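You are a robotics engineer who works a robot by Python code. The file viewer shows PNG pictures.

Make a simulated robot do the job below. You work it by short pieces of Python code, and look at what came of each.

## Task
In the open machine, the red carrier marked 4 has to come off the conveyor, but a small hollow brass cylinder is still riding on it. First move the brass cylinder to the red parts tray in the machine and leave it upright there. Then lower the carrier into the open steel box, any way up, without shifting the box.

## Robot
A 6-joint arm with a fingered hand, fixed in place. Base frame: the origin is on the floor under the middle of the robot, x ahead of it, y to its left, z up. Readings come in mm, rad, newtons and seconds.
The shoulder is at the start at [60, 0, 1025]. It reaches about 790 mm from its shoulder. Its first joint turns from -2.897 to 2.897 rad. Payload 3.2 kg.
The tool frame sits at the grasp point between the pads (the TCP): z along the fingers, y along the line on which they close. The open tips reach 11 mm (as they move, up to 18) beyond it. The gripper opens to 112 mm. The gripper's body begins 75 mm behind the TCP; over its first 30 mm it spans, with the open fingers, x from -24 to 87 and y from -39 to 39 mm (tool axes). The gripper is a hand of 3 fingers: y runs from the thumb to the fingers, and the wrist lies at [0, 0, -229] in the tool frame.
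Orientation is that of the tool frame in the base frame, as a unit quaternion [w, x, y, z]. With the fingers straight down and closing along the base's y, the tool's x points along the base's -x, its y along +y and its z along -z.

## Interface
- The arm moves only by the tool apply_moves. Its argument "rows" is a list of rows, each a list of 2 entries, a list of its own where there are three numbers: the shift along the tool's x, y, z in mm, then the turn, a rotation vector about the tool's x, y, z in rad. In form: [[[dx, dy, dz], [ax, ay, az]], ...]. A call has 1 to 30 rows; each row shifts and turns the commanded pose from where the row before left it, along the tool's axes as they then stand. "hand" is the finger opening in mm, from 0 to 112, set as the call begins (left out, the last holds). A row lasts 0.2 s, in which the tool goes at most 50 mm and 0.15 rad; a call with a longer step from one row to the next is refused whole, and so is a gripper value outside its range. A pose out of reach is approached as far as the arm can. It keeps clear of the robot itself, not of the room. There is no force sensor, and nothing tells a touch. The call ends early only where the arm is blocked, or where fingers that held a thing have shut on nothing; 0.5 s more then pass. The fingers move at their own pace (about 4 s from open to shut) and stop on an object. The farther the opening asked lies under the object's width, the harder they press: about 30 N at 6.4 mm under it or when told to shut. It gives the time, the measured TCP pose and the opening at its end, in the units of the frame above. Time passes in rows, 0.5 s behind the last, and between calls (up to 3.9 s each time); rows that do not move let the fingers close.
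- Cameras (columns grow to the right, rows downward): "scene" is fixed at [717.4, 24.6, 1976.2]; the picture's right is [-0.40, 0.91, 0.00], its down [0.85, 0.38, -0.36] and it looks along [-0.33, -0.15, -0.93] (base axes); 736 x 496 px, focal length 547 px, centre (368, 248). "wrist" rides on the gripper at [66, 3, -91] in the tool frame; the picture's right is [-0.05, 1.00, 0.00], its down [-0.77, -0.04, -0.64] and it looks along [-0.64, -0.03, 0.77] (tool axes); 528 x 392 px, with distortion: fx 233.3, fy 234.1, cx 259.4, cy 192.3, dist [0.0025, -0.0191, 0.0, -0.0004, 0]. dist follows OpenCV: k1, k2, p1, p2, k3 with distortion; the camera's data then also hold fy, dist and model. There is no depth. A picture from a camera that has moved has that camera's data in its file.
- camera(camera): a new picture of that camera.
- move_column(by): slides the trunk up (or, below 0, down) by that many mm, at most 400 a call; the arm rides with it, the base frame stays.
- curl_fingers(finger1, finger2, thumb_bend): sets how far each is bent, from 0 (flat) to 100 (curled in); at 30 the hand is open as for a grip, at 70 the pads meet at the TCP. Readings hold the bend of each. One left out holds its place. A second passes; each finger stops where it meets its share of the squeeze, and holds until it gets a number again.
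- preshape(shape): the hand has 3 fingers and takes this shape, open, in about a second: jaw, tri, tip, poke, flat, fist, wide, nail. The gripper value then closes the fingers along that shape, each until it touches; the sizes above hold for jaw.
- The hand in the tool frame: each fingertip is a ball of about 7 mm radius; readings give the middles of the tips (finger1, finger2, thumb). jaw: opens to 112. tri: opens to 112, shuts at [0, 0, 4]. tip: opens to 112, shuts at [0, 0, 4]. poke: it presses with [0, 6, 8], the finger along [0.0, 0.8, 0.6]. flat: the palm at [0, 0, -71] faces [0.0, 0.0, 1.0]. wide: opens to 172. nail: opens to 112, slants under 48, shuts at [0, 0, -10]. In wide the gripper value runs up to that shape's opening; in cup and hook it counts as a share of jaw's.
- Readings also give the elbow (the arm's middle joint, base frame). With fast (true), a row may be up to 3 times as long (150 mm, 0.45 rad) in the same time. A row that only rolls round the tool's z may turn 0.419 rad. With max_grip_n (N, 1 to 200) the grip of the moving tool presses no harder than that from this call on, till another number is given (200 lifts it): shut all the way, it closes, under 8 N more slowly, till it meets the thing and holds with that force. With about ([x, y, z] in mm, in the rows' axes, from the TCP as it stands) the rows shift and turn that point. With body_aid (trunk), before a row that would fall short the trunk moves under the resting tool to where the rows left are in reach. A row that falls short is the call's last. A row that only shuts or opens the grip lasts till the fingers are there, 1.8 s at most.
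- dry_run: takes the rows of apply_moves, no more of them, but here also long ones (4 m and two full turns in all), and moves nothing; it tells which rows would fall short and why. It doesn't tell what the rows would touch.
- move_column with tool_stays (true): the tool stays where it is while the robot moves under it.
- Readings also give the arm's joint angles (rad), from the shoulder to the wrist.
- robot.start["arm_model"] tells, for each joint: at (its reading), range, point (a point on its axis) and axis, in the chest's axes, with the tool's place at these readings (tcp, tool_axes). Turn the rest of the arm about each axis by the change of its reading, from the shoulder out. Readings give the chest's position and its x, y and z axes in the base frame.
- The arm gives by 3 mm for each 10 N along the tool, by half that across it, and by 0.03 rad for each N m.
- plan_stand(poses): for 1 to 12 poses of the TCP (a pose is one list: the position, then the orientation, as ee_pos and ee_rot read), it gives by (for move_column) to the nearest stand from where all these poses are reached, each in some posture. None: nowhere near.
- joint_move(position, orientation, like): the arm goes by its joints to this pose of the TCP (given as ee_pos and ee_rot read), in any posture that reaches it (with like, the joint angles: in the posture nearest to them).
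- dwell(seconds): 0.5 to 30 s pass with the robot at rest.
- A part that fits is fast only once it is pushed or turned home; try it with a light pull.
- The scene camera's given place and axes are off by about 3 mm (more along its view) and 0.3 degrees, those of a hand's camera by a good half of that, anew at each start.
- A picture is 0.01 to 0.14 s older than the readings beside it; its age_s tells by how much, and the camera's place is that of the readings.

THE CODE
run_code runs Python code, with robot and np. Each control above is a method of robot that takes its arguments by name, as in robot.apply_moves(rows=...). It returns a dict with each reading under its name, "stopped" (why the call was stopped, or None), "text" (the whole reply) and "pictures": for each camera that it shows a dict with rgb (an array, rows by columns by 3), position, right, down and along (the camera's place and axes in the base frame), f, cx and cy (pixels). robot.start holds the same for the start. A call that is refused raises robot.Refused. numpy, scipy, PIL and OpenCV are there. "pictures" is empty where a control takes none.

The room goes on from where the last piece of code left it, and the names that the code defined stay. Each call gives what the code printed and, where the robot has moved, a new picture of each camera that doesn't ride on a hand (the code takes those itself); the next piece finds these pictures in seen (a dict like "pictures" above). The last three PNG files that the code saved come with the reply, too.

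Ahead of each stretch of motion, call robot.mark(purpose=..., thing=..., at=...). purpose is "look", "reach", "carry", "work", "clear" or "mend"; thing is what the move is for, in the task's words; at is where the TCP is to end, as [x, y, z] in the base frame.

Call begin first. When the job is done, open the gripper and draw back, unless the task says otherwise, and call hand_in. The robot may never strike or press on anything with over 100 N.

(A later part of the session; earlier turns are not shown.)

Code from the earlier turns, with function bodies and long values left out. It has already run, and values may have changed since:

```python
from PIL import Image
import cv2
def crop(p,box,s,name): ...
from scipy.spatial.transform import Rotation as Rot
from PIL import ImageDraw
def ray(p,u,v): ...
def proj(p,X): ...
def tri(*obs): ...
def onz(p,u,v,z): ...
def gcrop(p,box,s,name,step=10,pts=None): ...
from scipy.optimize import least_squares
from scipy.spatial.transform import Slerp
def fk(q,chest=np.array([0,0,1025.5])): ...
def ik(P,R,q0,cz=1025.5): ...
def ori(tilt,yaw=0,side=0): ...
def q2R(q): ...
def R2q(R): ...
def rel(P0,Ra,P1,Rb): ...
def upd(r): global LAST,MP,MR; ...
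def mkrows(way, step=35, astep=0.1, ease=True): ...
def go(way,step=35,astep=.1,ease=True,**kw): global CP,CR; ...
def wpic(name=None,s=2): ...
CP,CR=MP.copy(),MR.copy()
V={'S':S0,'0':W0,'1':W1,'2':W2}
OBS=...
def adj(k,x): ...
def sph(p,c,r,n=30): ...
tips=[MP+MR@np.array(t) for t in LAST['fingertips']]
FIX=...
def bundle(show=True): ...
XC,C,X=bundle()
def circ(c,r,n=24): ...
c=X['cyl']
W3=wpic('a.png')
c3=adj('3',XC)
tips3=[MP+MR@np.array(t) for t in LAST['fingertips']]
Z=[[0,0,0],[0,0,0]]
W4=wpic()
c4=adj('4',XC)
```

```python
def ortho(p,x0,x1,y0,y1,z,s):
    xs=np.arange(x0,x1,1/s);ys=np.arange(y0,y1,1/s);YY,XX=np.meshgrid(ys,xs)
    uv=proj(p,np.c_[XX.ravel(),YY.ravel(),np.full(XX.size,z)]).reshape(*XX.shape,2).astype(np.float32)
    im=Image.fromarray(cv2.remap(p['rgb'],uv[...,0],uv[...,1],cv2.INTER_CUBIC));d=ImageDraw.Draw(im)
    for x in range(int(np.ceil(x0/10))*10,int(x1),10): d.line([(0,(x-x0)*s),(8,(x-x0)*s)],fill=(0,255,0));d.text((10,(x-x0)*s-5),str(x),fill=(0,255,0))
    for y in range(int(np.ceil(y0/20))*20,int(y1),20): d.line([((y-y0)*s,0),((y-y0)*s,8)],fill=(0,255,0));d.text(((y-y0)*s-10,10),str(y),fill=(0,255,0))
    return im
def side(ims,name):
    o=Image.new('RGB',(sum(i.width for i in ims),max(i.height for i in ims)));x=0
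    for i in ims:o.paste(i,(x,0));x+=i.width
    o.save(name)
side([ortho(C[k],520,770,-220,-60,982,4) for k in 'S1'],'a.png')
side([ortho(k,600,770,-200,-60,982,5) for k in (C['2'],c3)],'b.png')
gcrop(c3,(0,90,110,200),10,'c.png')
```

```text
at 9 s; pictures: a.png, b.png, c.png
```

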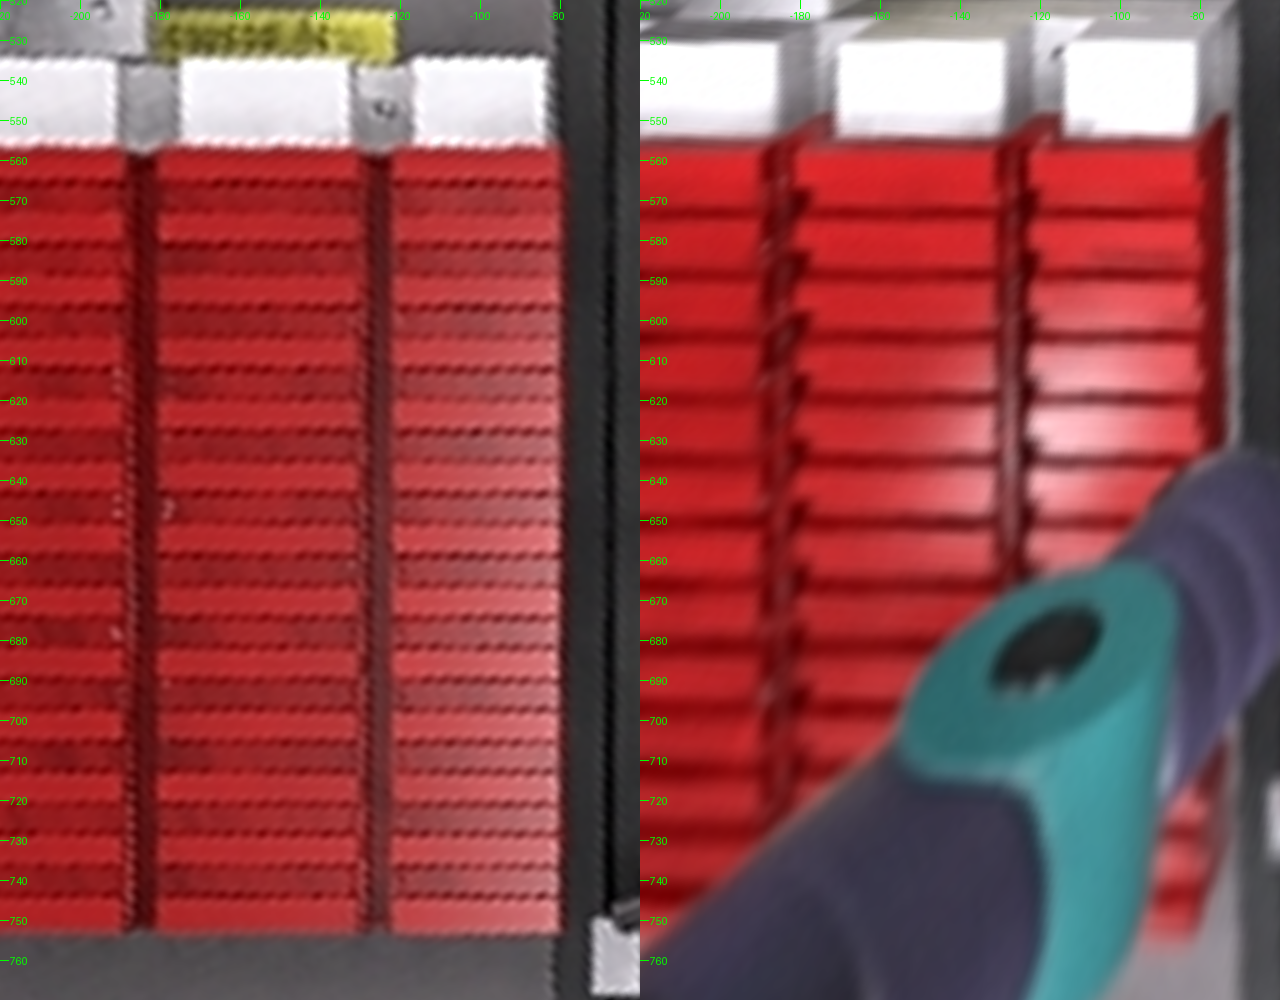

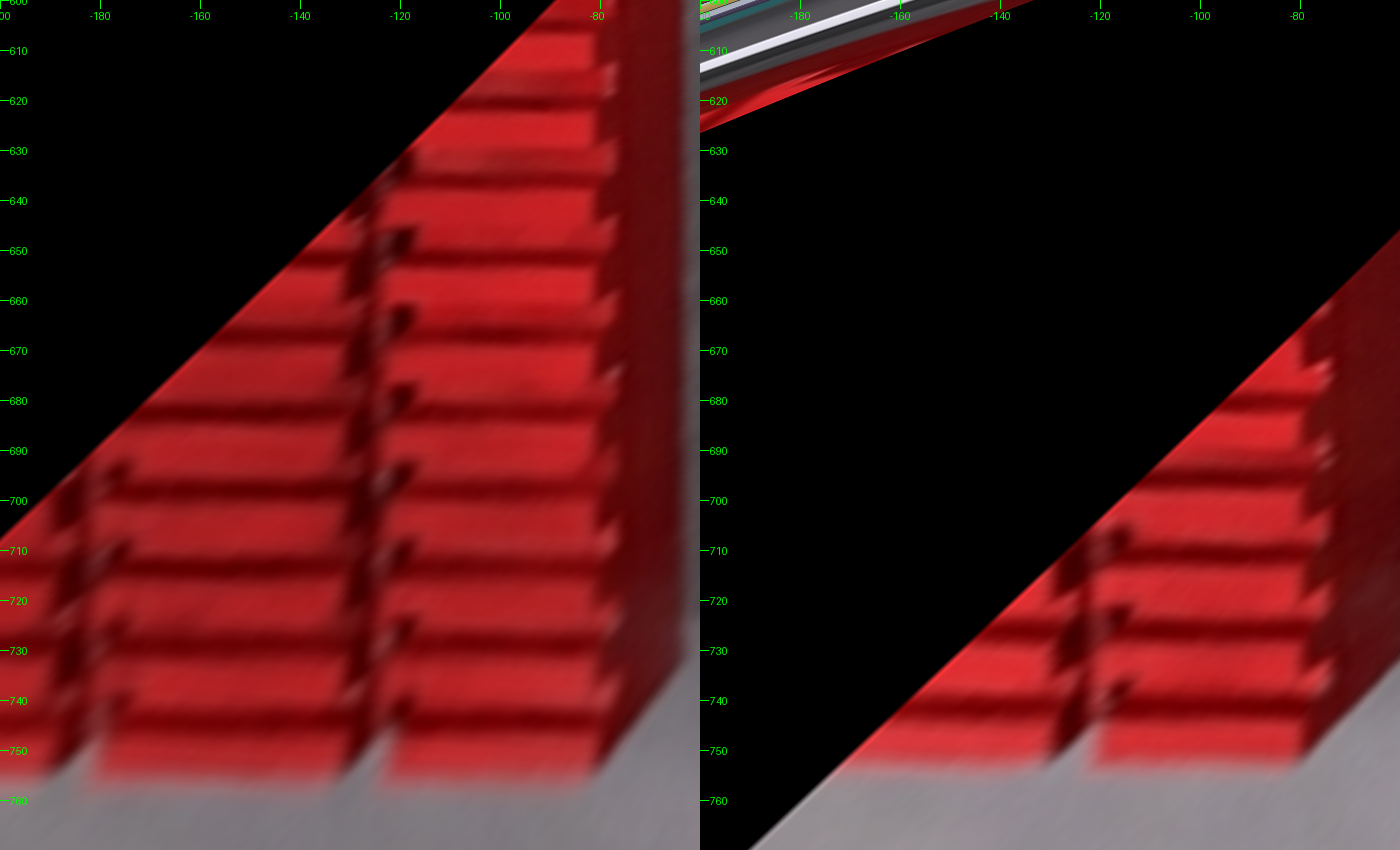

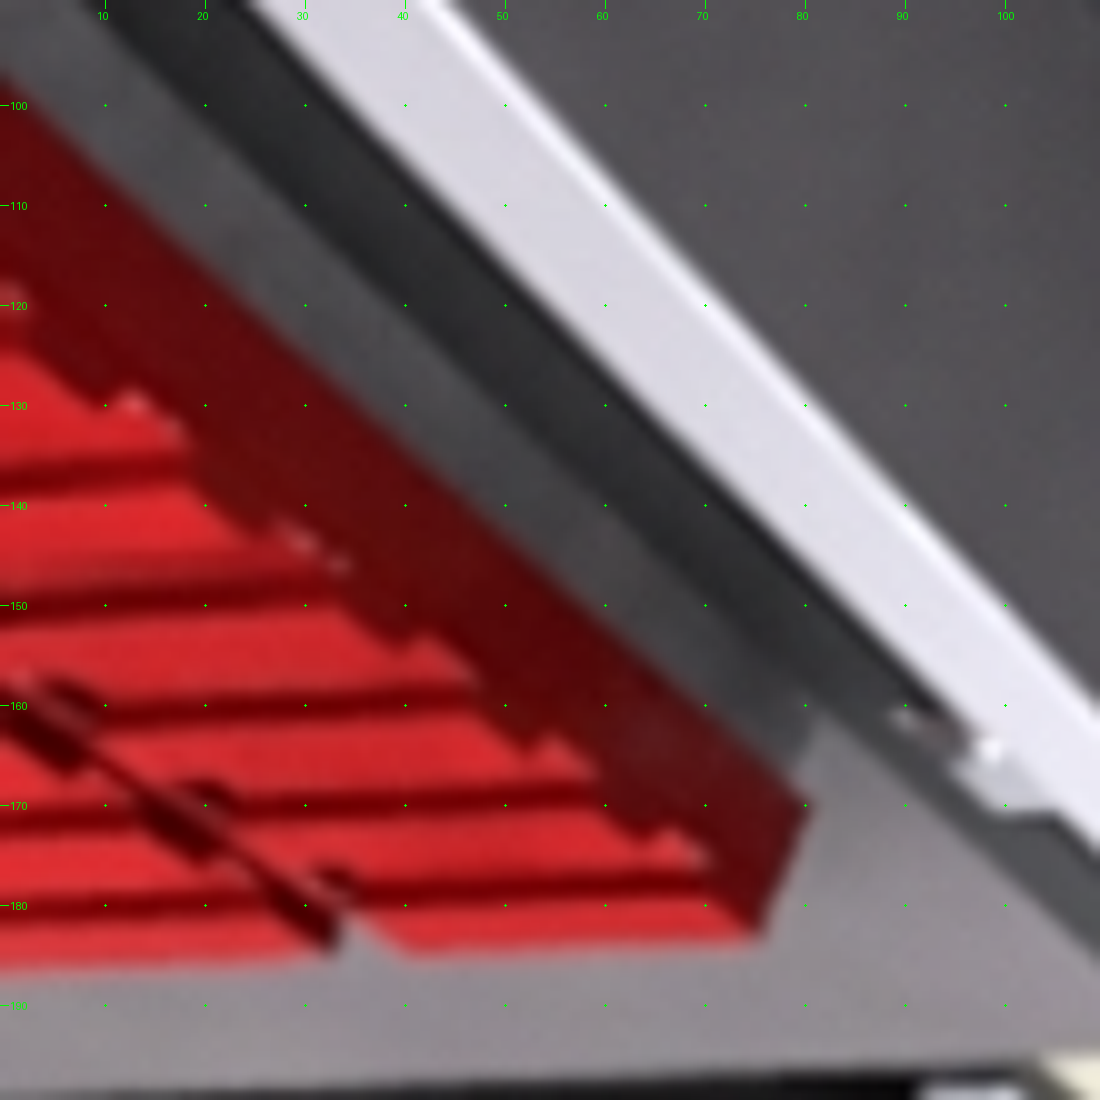

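```python
print('bar end',tri((C['S'],366,363),(C['1'],196.5,106),(C['0'],291.5,202)))
def bez(pts,Ra,Rb=None,n=20):
    from math import comb
    pts=np.array(pts,float);m=len(pts)-1;Rb=Ra if Rb is None else Rb
    sl=Slerp([0,1],Rot.from_matrix(np.array([Ra,Rb])))
    return [(sum(comb(m,i)*t**i*(1-t)**(m-i)*pts[i] for i in range(m+1)),sl(t).as_matrix()) for t in np.linspace(0,1,n+1)[1:]]
robot.mark(purpose='carry',thing='brass cylinder',at=[615,-156,997])
p1=CP+[-1,0,12]
way=[(p1,ori(20))]+bez([p1,[635,115,1100],[615,-150,1110],[615,-156,1025]],ori(20))
go(way,step=32)
W5=wpic('a.png');V['5']=W5;c5=adj('5',XC)
gcrop(c5,(190,110,340,220),7,'b.png',10)
print(LAST['fingertips'])
```

```text
bar end (array([569.5, -39.5, 949.3]), [0.5, 0.5, 0.4])
t 11.9 pos [ 615.9 -157.  1024.5] yaw,tilt,side [ 0.2 19.8 -0. ] w 13.7 stopped None q [0.318, 0.826, 0.0, 0.991, -0.19, 1.169, -2.264] chest [0.5, -0.7, 1095.3]
cmd [ 615. -156. 1025.] 14 rows
[[10.4, 14.3, 4.0], [-9.9, 15.4, 5.0], [0.3, -13.8, 3.7]]
at 12 s; pictures: scene, a.png, b.png
```

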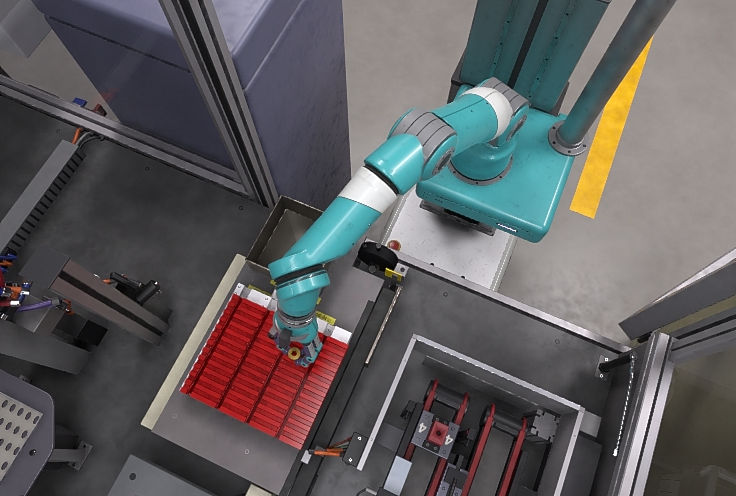

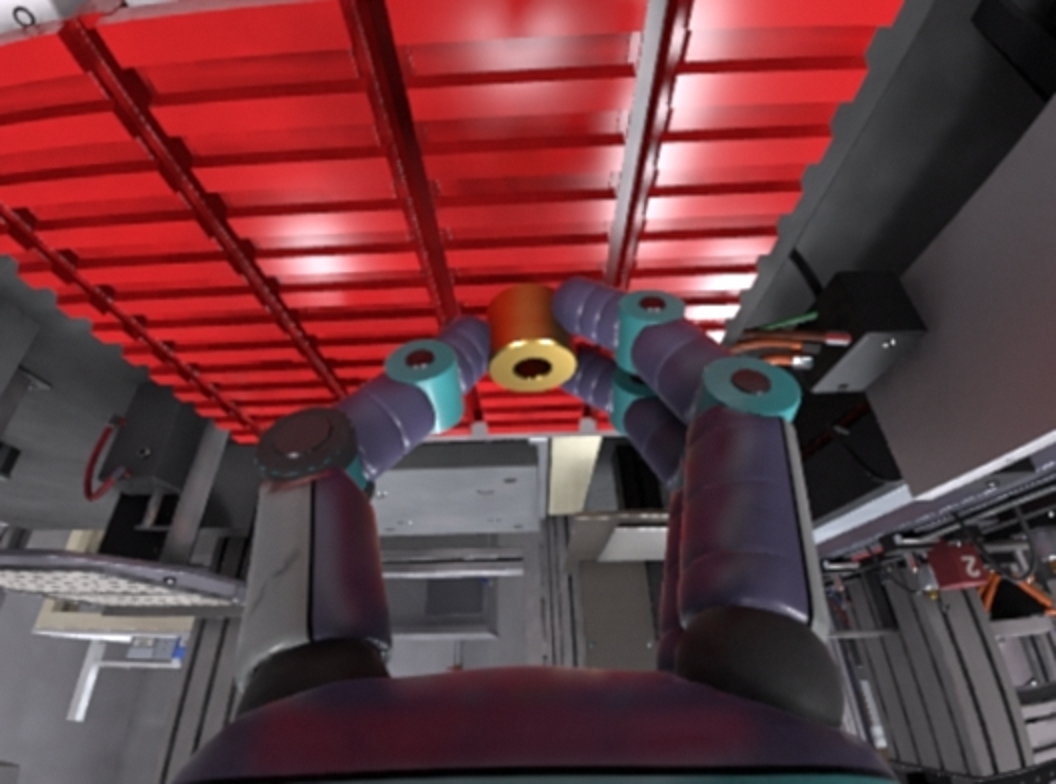

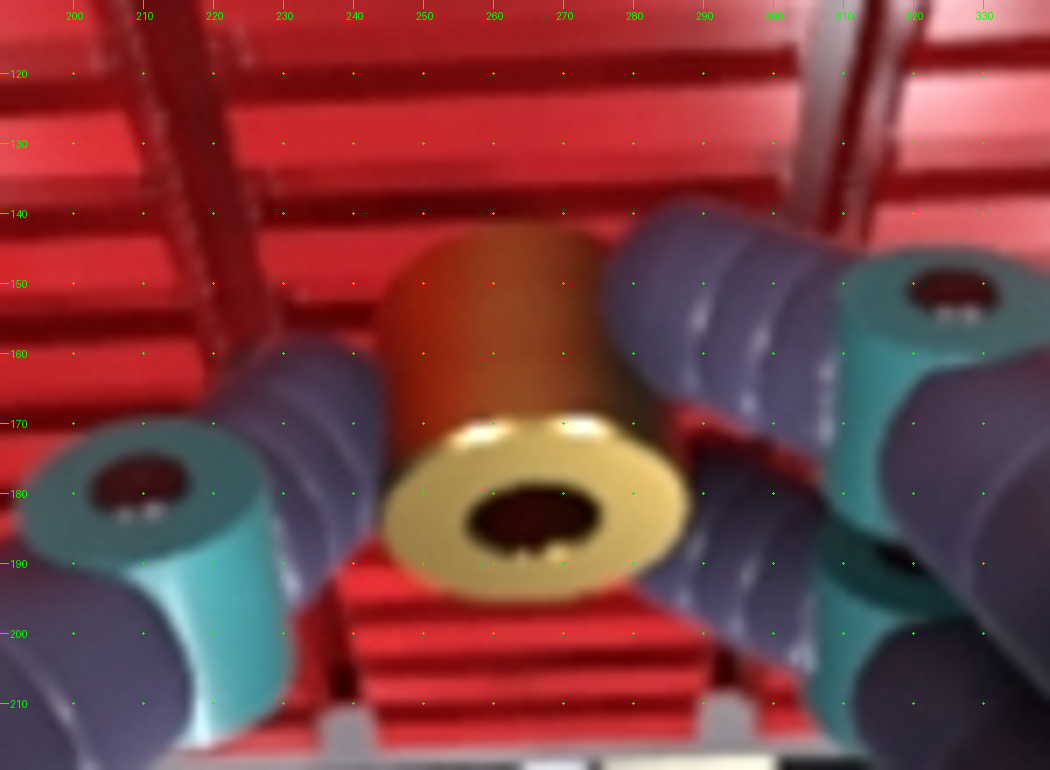

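```python
side([ortho(C['S'],545,700,-260,-70,982,3.5),ortho(c5,545,700,-260,-70,982,3.5)],'a.png')
# profile along x for the rib pitch
from scipy.ndimage import map_coordinates,gaussian_filter1d
def prof(p,z,xs,ys):
    YY,XX=np.meshgrid(ys,xs);uv=proj(p,np.c_[XX.ravel(),YY.ravel(),np.full(XX.size,z)])
    return map_coordinates(p['rgb'][...,0].astype(float),[uv[:,1],uv[:,0]],order=1).reshape(XX.shape).mean(1)
from scipy.signal import find_peaks
xs=np.arange(560,760,.1)
for p,n in((C['S'],'S'),(c5,'5'),(C['1'],'1')):
    g=np.gradient(gaussian_filter1d(prof(p,982,xs,np.arange(-175,-140,1.)),6))
    print(n,xs[find_peaks(g,height=.6,distance=100)[0]].round(1))
s5=dict(C['S']);s5['rgb']=seen['scene']['rgb']
gcrop(s5,(270,330,320,380),16,'b.png',5)
gcrop(s5,(400,400,475,470),14,'c.png')
```

```text
S [573.4 589.  604.8 620.4 635.8 651.5 667.  682.6 698.  713.5 729.2 744.8]
5 [573.5 589.3 604.9 620.5 636.1 668.5 695.5 714.5 730.5 745.6]
1 [575.2 590.9 606.4 622.  637.4 652.8 668.8 684.5 699.7]
at 12 s; pictures: a.png, b.png, c.png
```

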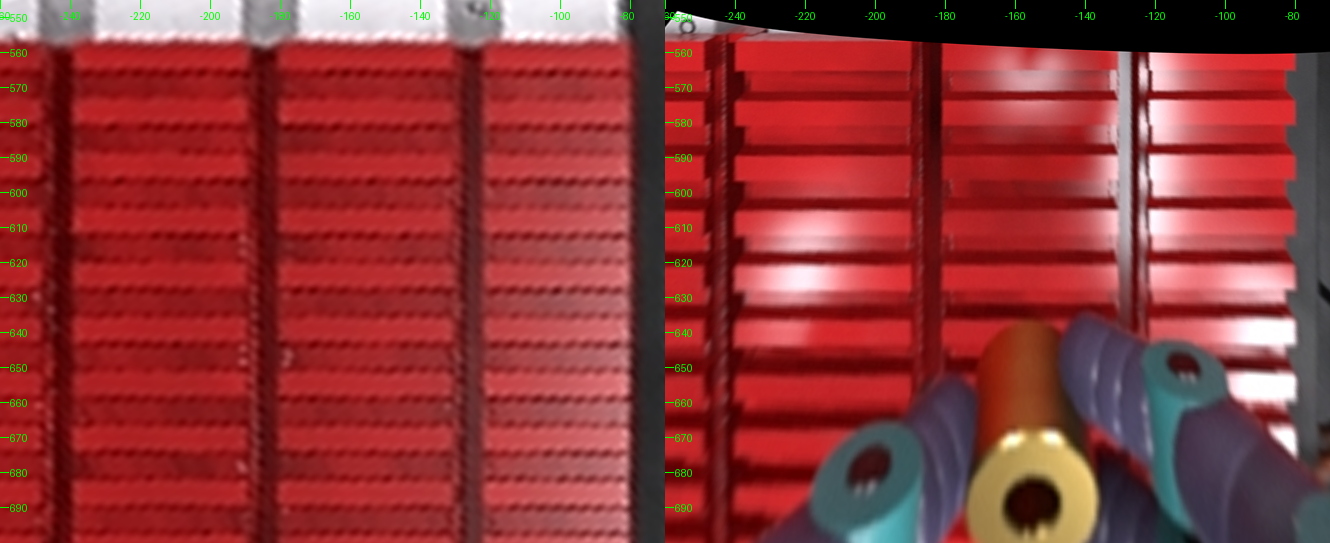

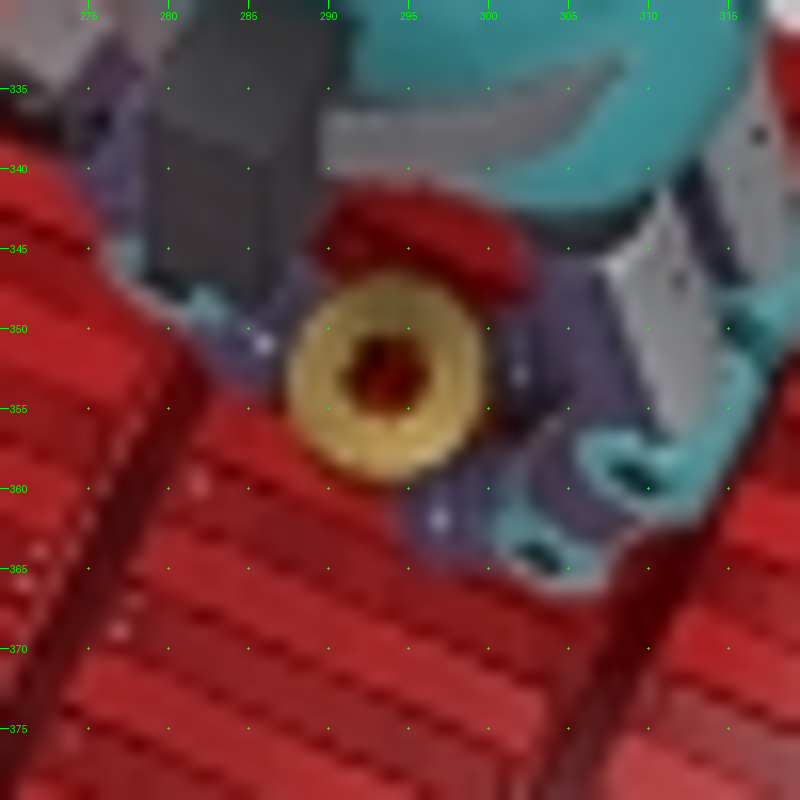

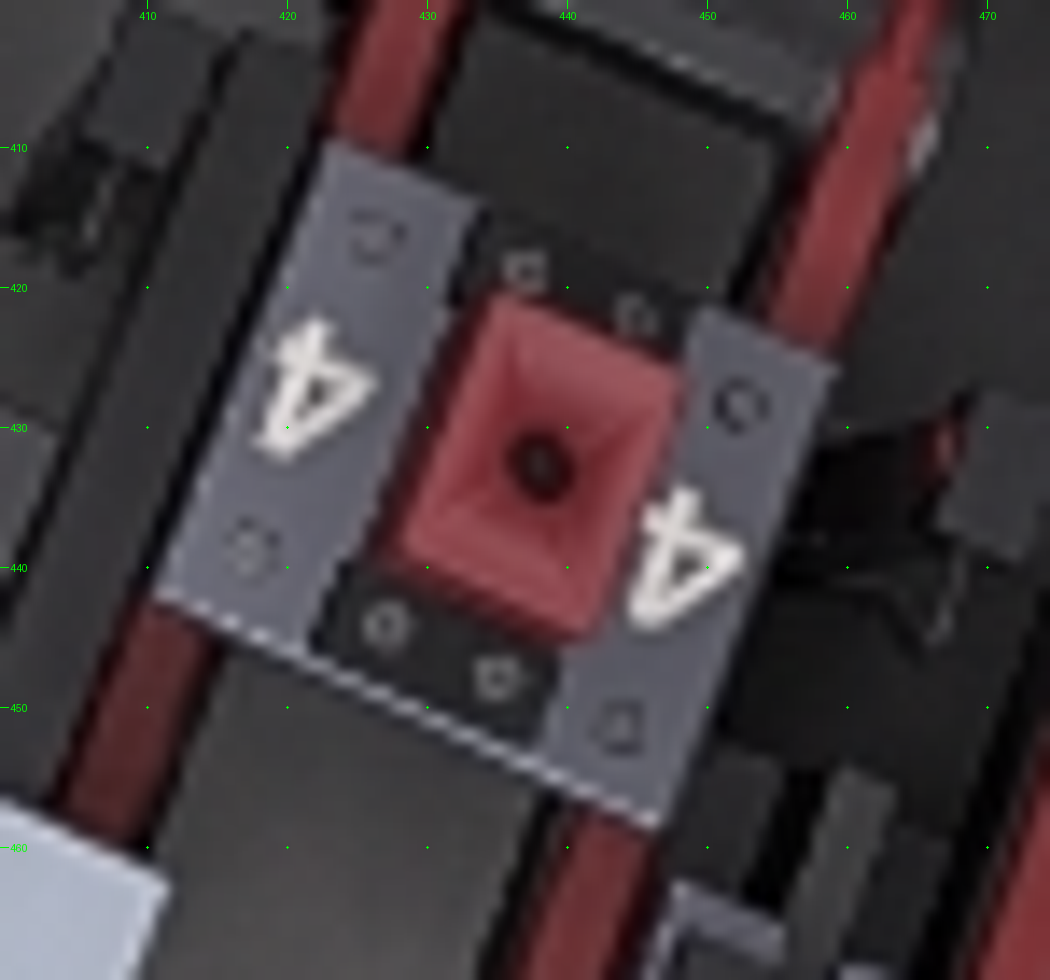

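```python
ct,e=tri((s5,293.5,353),(c5,265.7,183.3));print(ct,e,ct-MP)
off=ct-MP
tgt=np.array([616.5-off[0]-(MP[0]-CP[0]),-156,982+17.3-off[2]-(MP[2]-CP[2])-0.3]);print(tgt)
assert abs(tgt[2]-997.5)<2.5 and abs(tgt[0]-615)<3
robot.mark(purpose='carry',thing='brass cylinder',at=list(map(float,tgt)))
go([(tgt,ori(20))],step=8)
W6=wpic('a.png');V['6']=W6;c6=adj('6',XC)
gcrop(c6,(190,110,340,220),7,'b.png',10,pts=circ([616.5,ct[1],982],10.8))
print(LAST['fingertips'])
```

```text
[ 616.  -155.3 1028.2] [0.0, 0.0] [0.1 1.7 3.7]
[ 615.5 -156.   995.8]
t 13.4 pos [ 616.  -155.7  998. ] yaw,tilt,side [ 0.2 20.1  0.1] w 13.9 stopped None q [0.318, 0.846, 0.0, 1.058, -0.147, 1.063, -2.244] chest [0.2, -0.5, 1095.4]
cmd [ 615.5 -156.   995.8] 5 rows
[[10.3, 14.6, 3.1], [-9.4, 14.0, 4.3], [0.0, -14.1, 3.6]]
at 13 s; pictures: scene, a.png, b.png
```

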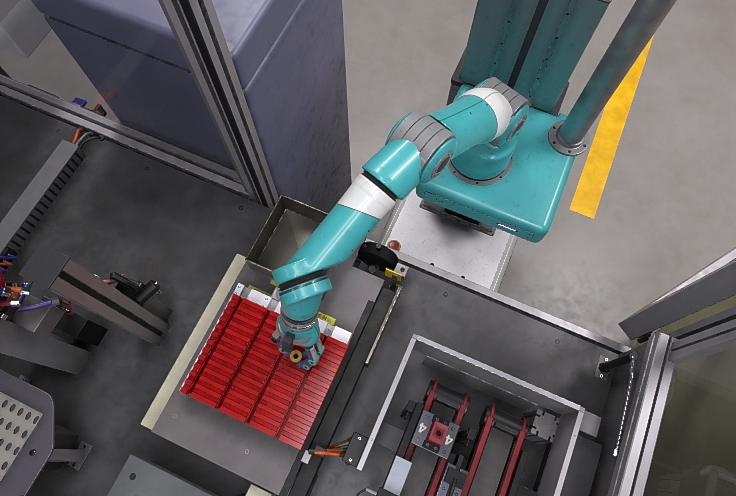

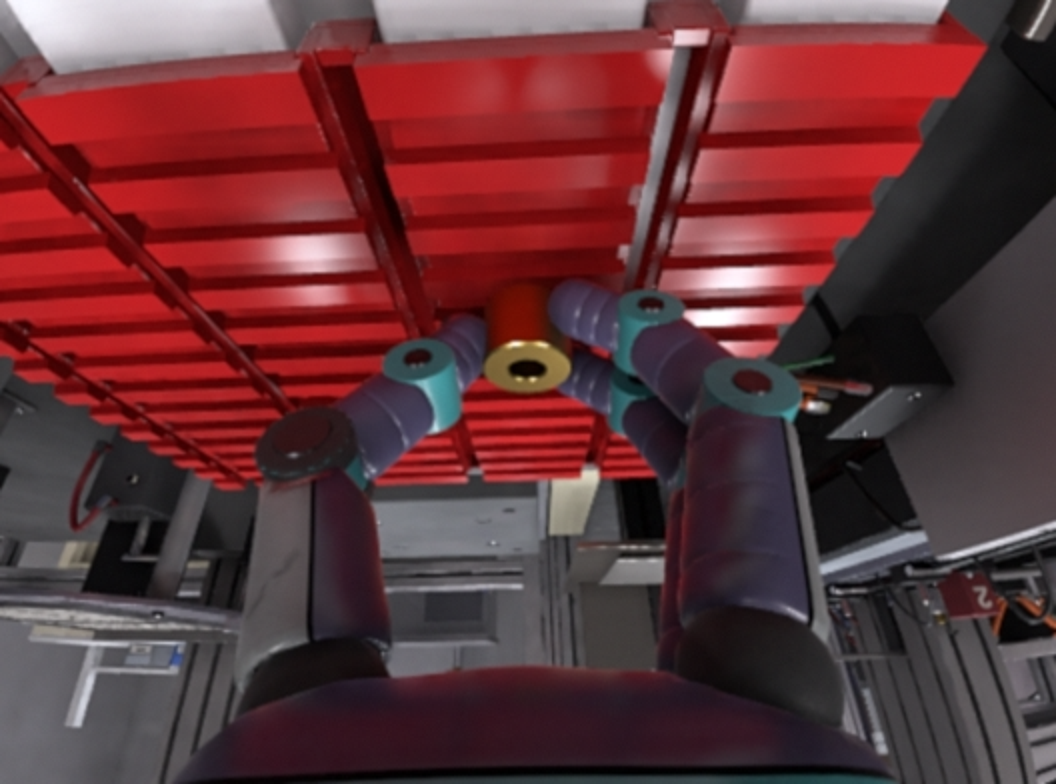

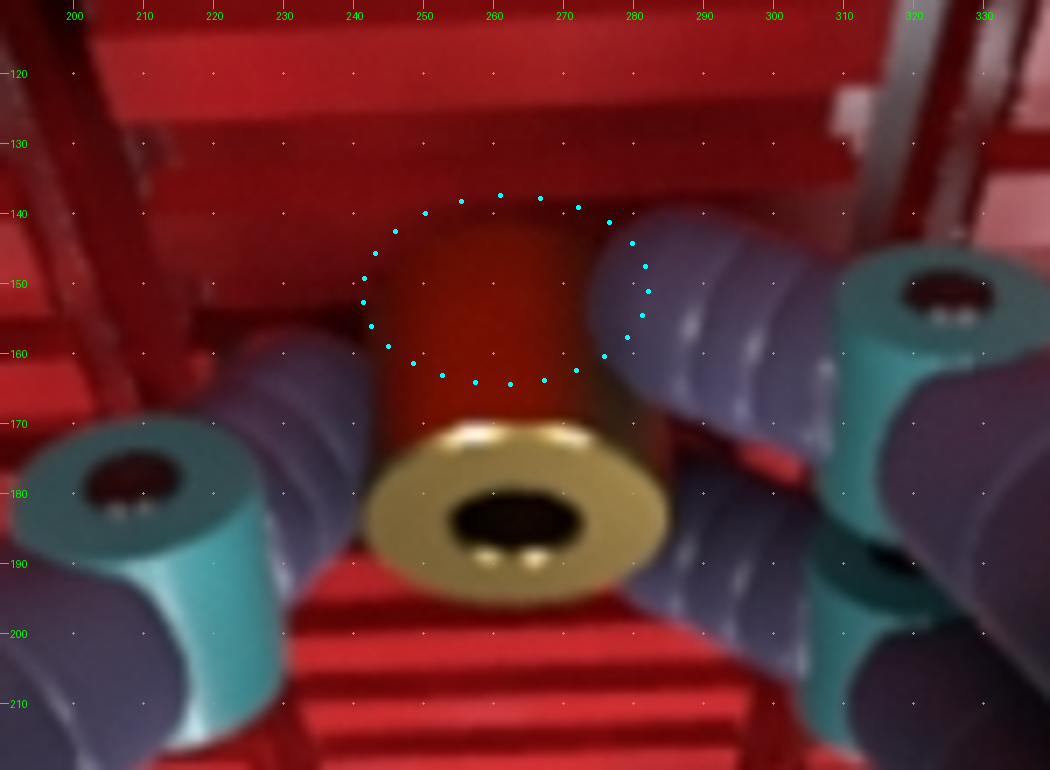

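```python
for a,b in [((719,123),(651,192)),((744,194),(675,232)),((204,152),(335,206)),((287,216),(378,245))]:
    print('post',tri((c3,a[0]/2-.25,a[1]/2-.25),(C['2'],b[0]/2-.25,b[1]/2-.25)))
print('block',[onz(C['S'],*uv,1043.5) for uv in [(434.3,420.3),(448.7,426.3),(441.2,445.6),(427,439),(438,432.8)]])
print('block',tri((c3,223.7,120.3),(C['2'],241.8,130.7)),tri((c3,277.5,118),(C['2'],276.5,129.5)))
print('cabinet',onz(C['S'],352,203,0),[onz(C['S'],232,58,z) for z in (700,900,1000,1100)],'post foot',onz(C['S'],268,207,850))
robot.mark(purpose='clear',thing='brass cylinder',at=[613,-156,1025])
upd(robot.apply_moves(rows=[rel(CP,CR,CP+[0,0,2],CR),Z,Z,Z,Z],hand=46));CP=CP+[0,0,2]
W7=wpic('a.png')
```

```text
post (array([ 603.9,  162.7, 1031.2]), [0.5, 0.5])
post (array([ 624.2,  176.1, 1027.3]), [1.0, 1.0])
post (array([ 606.1,   57.7, 1028.6]), [0.4, 0.4])
post (array([ 623.1,   67.5, 1029.2]), [0.8, 0.8])
block [array([ 622.3,  106.5, 1043.5]), array([ 621.4,  131.3, 1043.5]), array([ 653.9,  130.8, 1043.5]), array([ 653.9,  106.3, 1043.5]), array([ 637.8,  119. , 1043.5])]
block (array([ 618.2,  107.6, 1045. ]), [0.5, 0.5]) (array([ 607.8,  129.8, 1055.9]), [0.4, 0.4])
cabinet [-122.2 -408.7    0. ] [array([-103.2, -760.5,  700. ]), array([  25.3, -637.1,  900. ]), array([  89.6, -575.3, 1000. ]), array([ 153.9, -513.6, 1100. ])] post foot [ 325.4 -390.9  850. ]
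t 14.9 pos [ 615.8 -155.9  997.9] yaw,tilt,side [ 0.2 20.  -0. ] w 46.6 stopped None q [0.316, 0.845, 0.0, 1.059, -0.15, 1.066, -2.243] chest [0.5, -0.6, 1095.3]
at 15 s; pictures: scene, a.png
```

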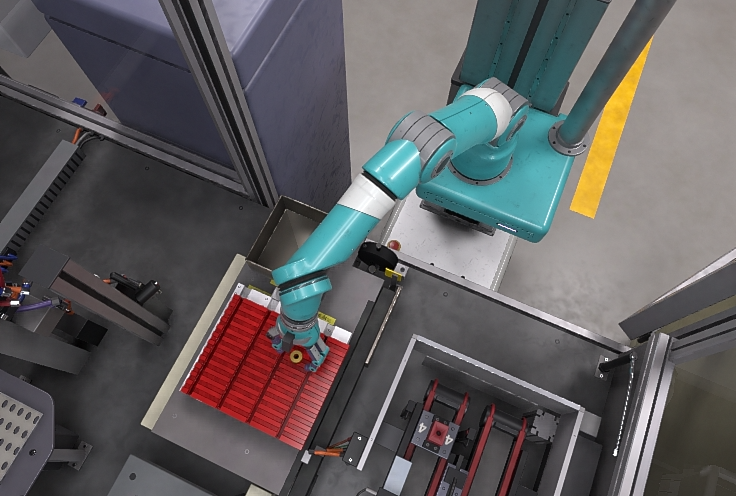

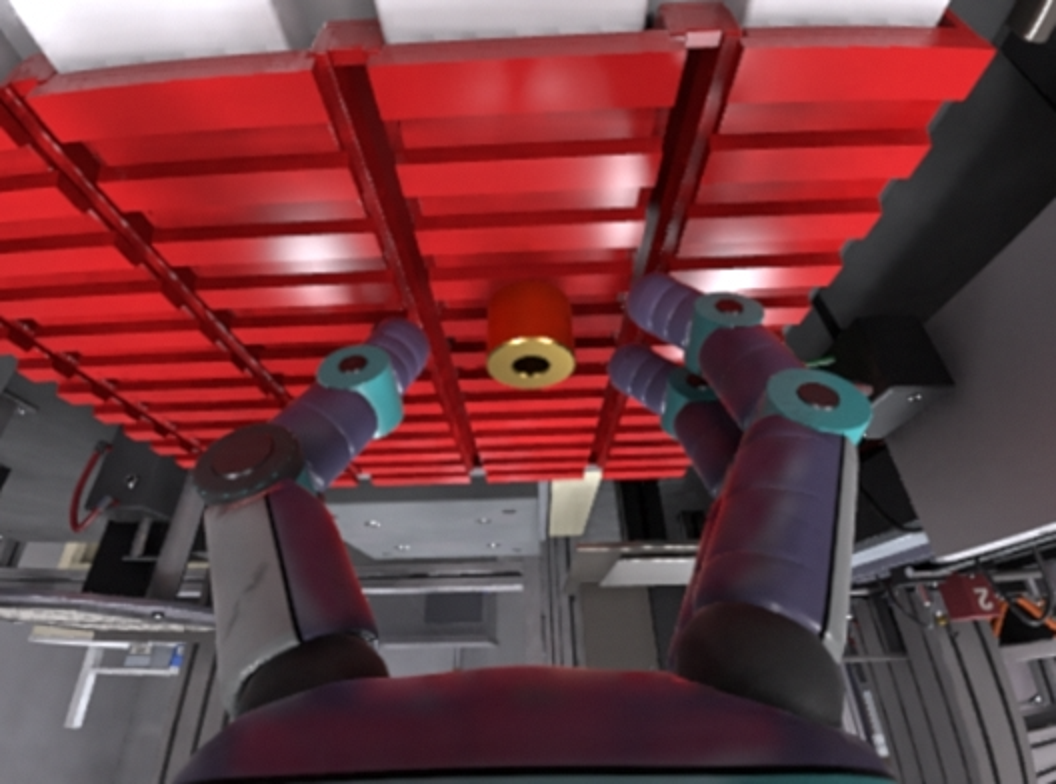

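```python
robot.mark(purpose='reach',thing='red carrier marked 4',at=[636.7,119,1035.5])
p1=CP+[-3,0,32]
way=[(p1,ori(20))]+bez([p1,[608,-152,1105],[625,119,1110],[634,119.3,1062]],ori(20))+[([637.2,119.3,1036],ori(20))]
go(way,step=32,hand=37)
W8=wpic('a.png');V['8']=W8;c8=adj('8',XC)
tips8=[MP+MR@np.array(t) for t in LAST['fingertips']];print(np.round(tips8,1))
s8=dict(C['S']);s8['rgb']=robot.camera(camera='scene')['pictures']['scene']['rgb']
gcrop(s8,(395,385,495,470),10,'c.png')
```

```text
t 18.2 pos [ 636.9  118.6 1035.8] yaw,tilt,side [ 0.1 19.9 -0. ] w 38.0 stopped None q [-0.234, 0.878, 0.0, 0.848, -0.443, 1.269, -1.663] chest [0.5, -0.6, 1095.3]
cmd [ 637.2  119.3 1036. ] 15 rows
[[ 628.7  143.9 1029. ]
 [ 647.6  143.2 1036. ]
 [ 637.6   92.8 1033.2]]
at 18 s; pictures: scene, a.png, c.png
```

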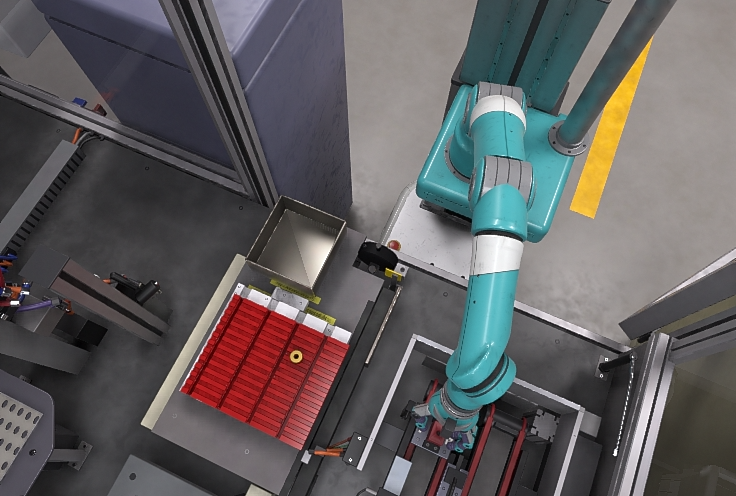

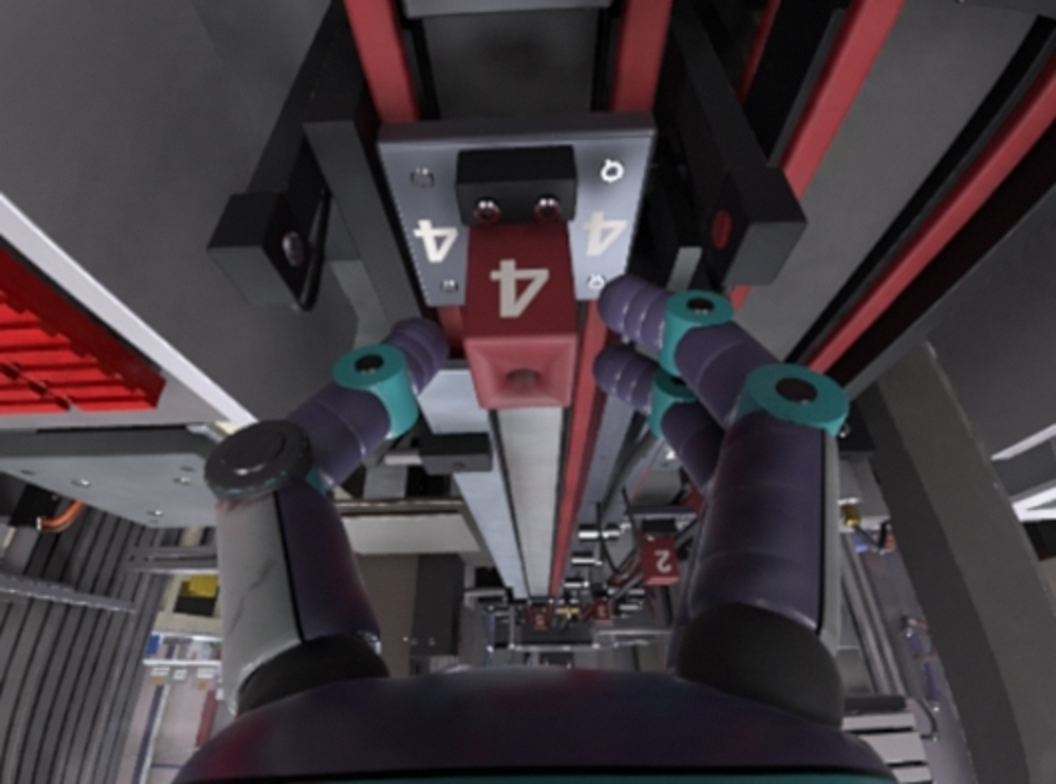

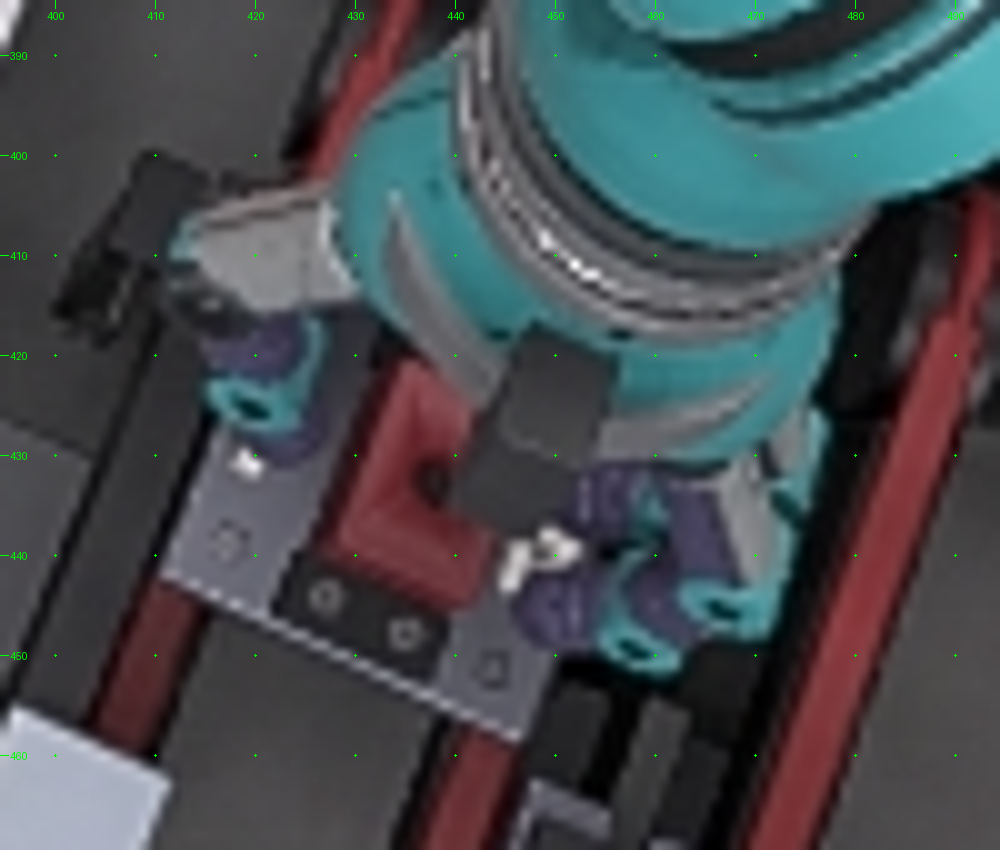

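```python
upd(robot.apply_moves(rows=[Z],hand=0,max_grip_n=25))
print(LAST['fingertips'],LAST['bend'])
W9=wpic('a.png')
```

```text
t 19.6 pos [ 636.9  118.9 1035.9] yaw,tilt,side [ 0.1 19.9 -0. ] w 22.6 stopped None q [-0.236, 0.878, 0.0, 0.848, -0.442, 1.267, -1.662] chest [0.6, -0.6, 1095.3]
[[8.9, 17.4, 3.3], [-10.8, 17.8, 3.8], [0.1, -16.7, 2.3]] [63.0, 63.0, 62.0]
at 20 s; pictures: scene, a.png
```

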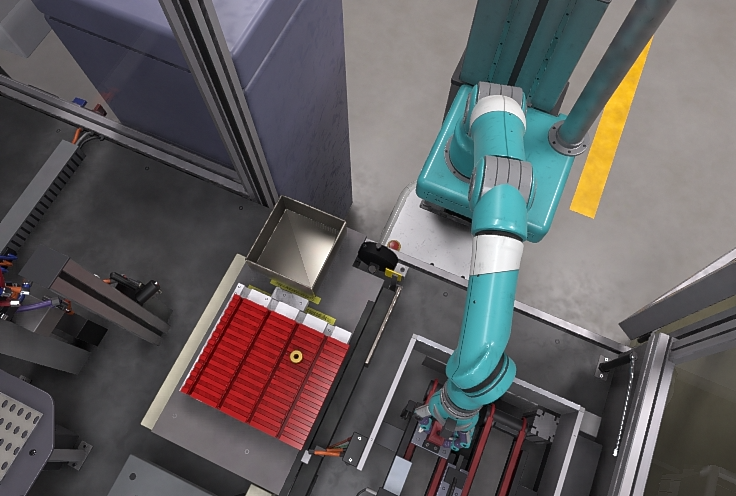

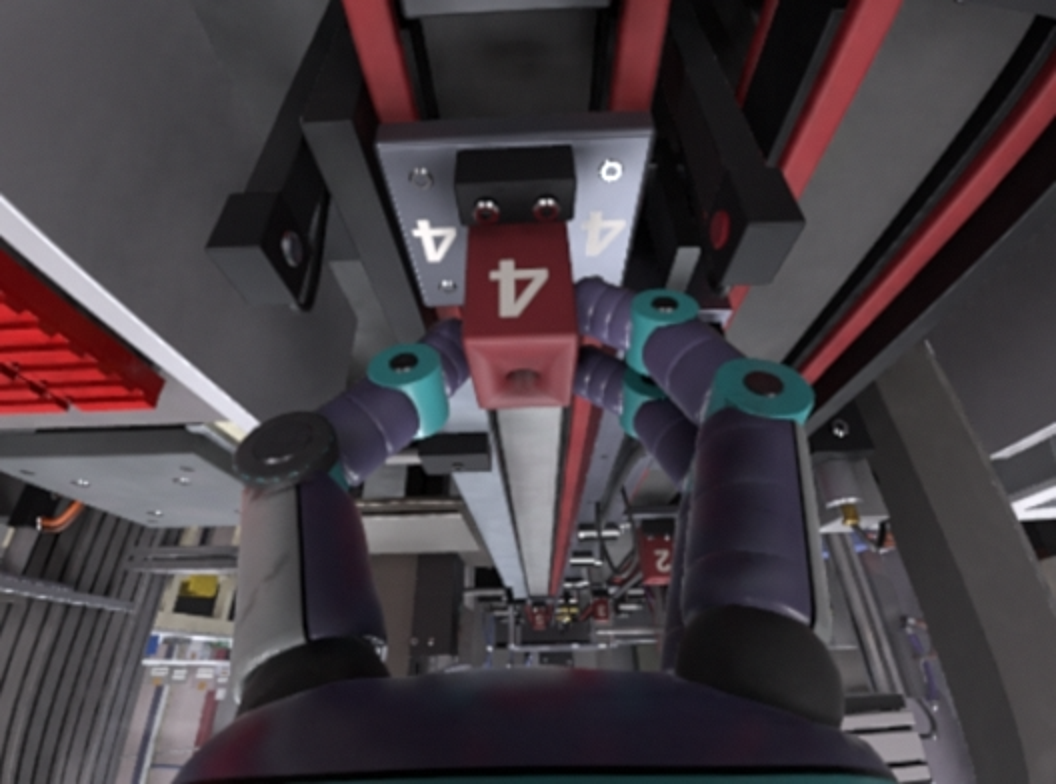

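```python
robot.mark(purpose='carry',thing='red carrier marked 4',at=[422,-251,1000])
go([(CP+[0,-0.5,30],ori(20)),(CP+[-8,-2,58],ori(20))],step=16)
W10=wpic('a.png');V['10']=W10;c10=adj('10',XC)
print(LAST['fingertips'])
s10=dict(C['S']);s10['rgb']=robot.camera(camera='scene')['pictures']['scene']['rgb']
gcrop(s10,(395,395,495,490),10,'c.png')
```

```text
t 21.0 pos [ 627.9  116.4 1095.2] yaw,tilt,side [ 0.2 20.  -0. ] w 22.9 stopped None q [-0.234, 0.846, 0.0, 0.689, -0.52, 1.506, -1.768] chest [0.7, -0.6, 1095.3]
cmd [ 629.2  117.3 1094. ] 5 rows
[[8.9, 17.4, 3.3], [-10.8, 17.8, 3.8], [0.1, -16.7, 2.3]]
at 21 s; pictures: scene, a.png, c.png
```

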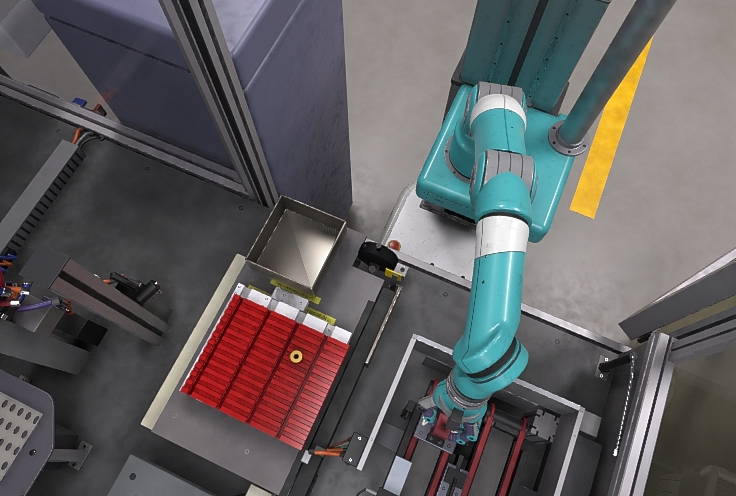

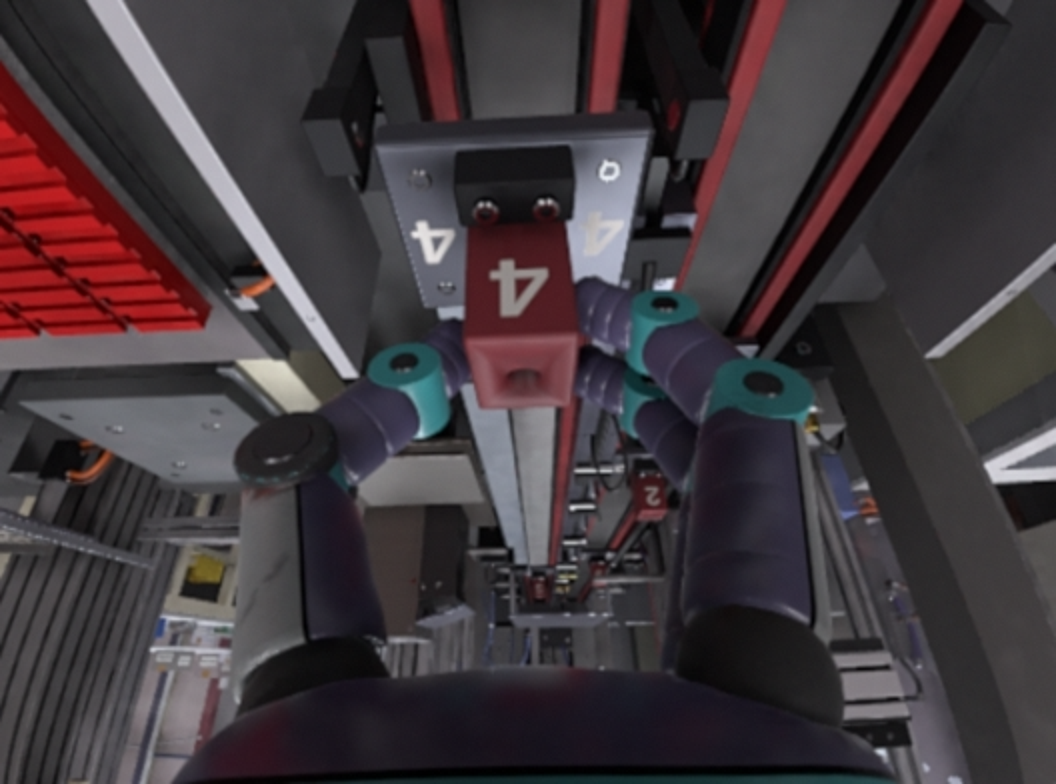

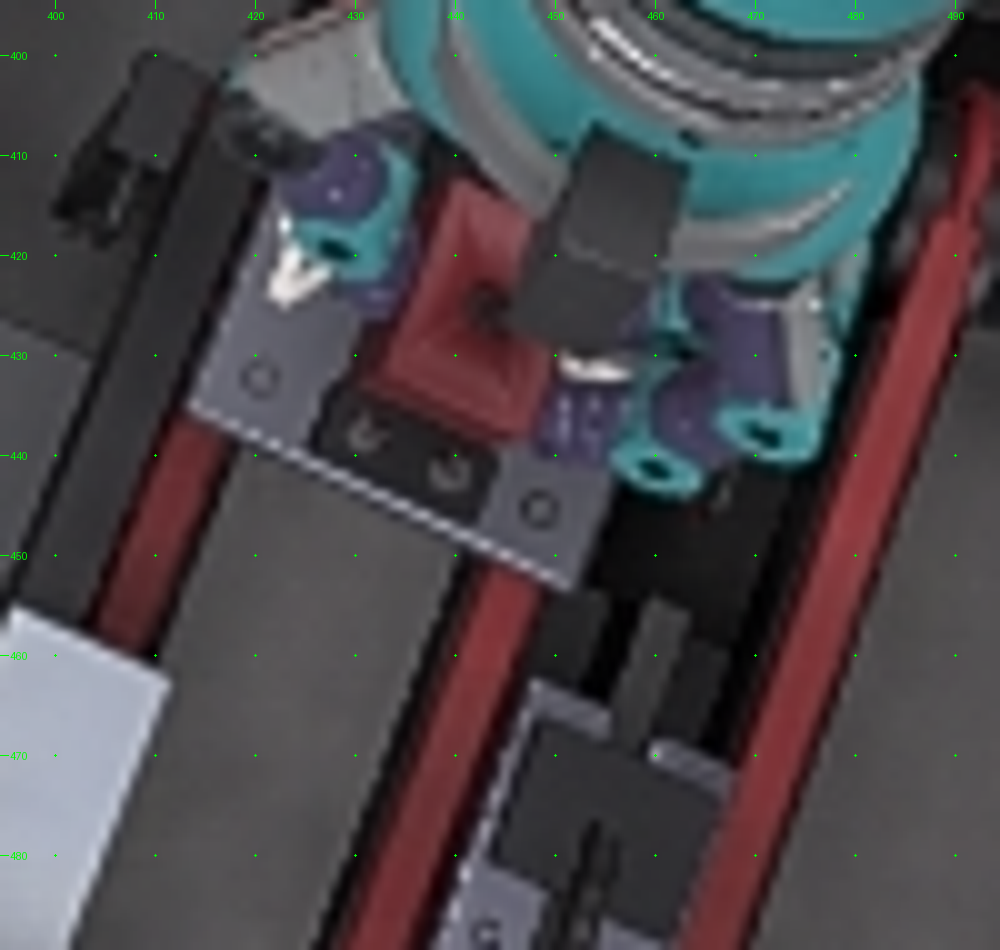

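```python
def onax(p,u,v,k,val):
    o,d=ray(p,u,v);return (o+d*(val-o[k])/d[k]).round(1)
print('floor',onax(C['S'],285.5,208.5,0,350),onax(C['S'],285.5,208.5,1,-318),onax(C['0'],180,178.3,0,495),onax(C['0'],130,140,1,-318.5))
print('rim',onz(C['S'],245,259,1012))
robot.mark(purpose='carry',thing='red carrier marked 4',at=[424,-249,1000])
way=bez([CP,[605,112,1150],[450,-170,1170],[424,-249,1130],[424,-249,1085]],ori(20))
go(way,step=32)
W11=wpic('a.png');V['11']=W11;c11=adj('11',XC)
gcrop(c11,(175,45,340,165),6,'b.png',10)
print(LAST['fingertips'])
s11=dict(C['S']);s11['rgb']=robot.camera(camera='scene')['pictures']['scene']['rgb']
gcrop(s11,(210,120,390,310),5,'c.png',20)
```

```text
floor [ 350.  -317.9  954.1] [ 349.9 -318.   953.7] [ 495.  -255.4  951.9] [ 411.3 -318.5  952.6]
rim [ 494.4 -320.2 1012. ]
t 25.2 pos [ 424.9 -249.3 1085.9] yaw,tilt,side [ 0.2 20.   0.1] w 22.9 stopped None q [0.717, 0.318, 0.0, 1.632, -0.017, 1.108, -2.728] chest [0.5, -0.8, 1095.3]
cmd [ 424. -249. 1085.] 19 rows
[[8.9, 17.4, 3.3], [-10.8, 17.8, 3.8], [0.1, -16.7, 2.3]]
at 25 s; pictures: scene, a.png, b.png, c.png
```

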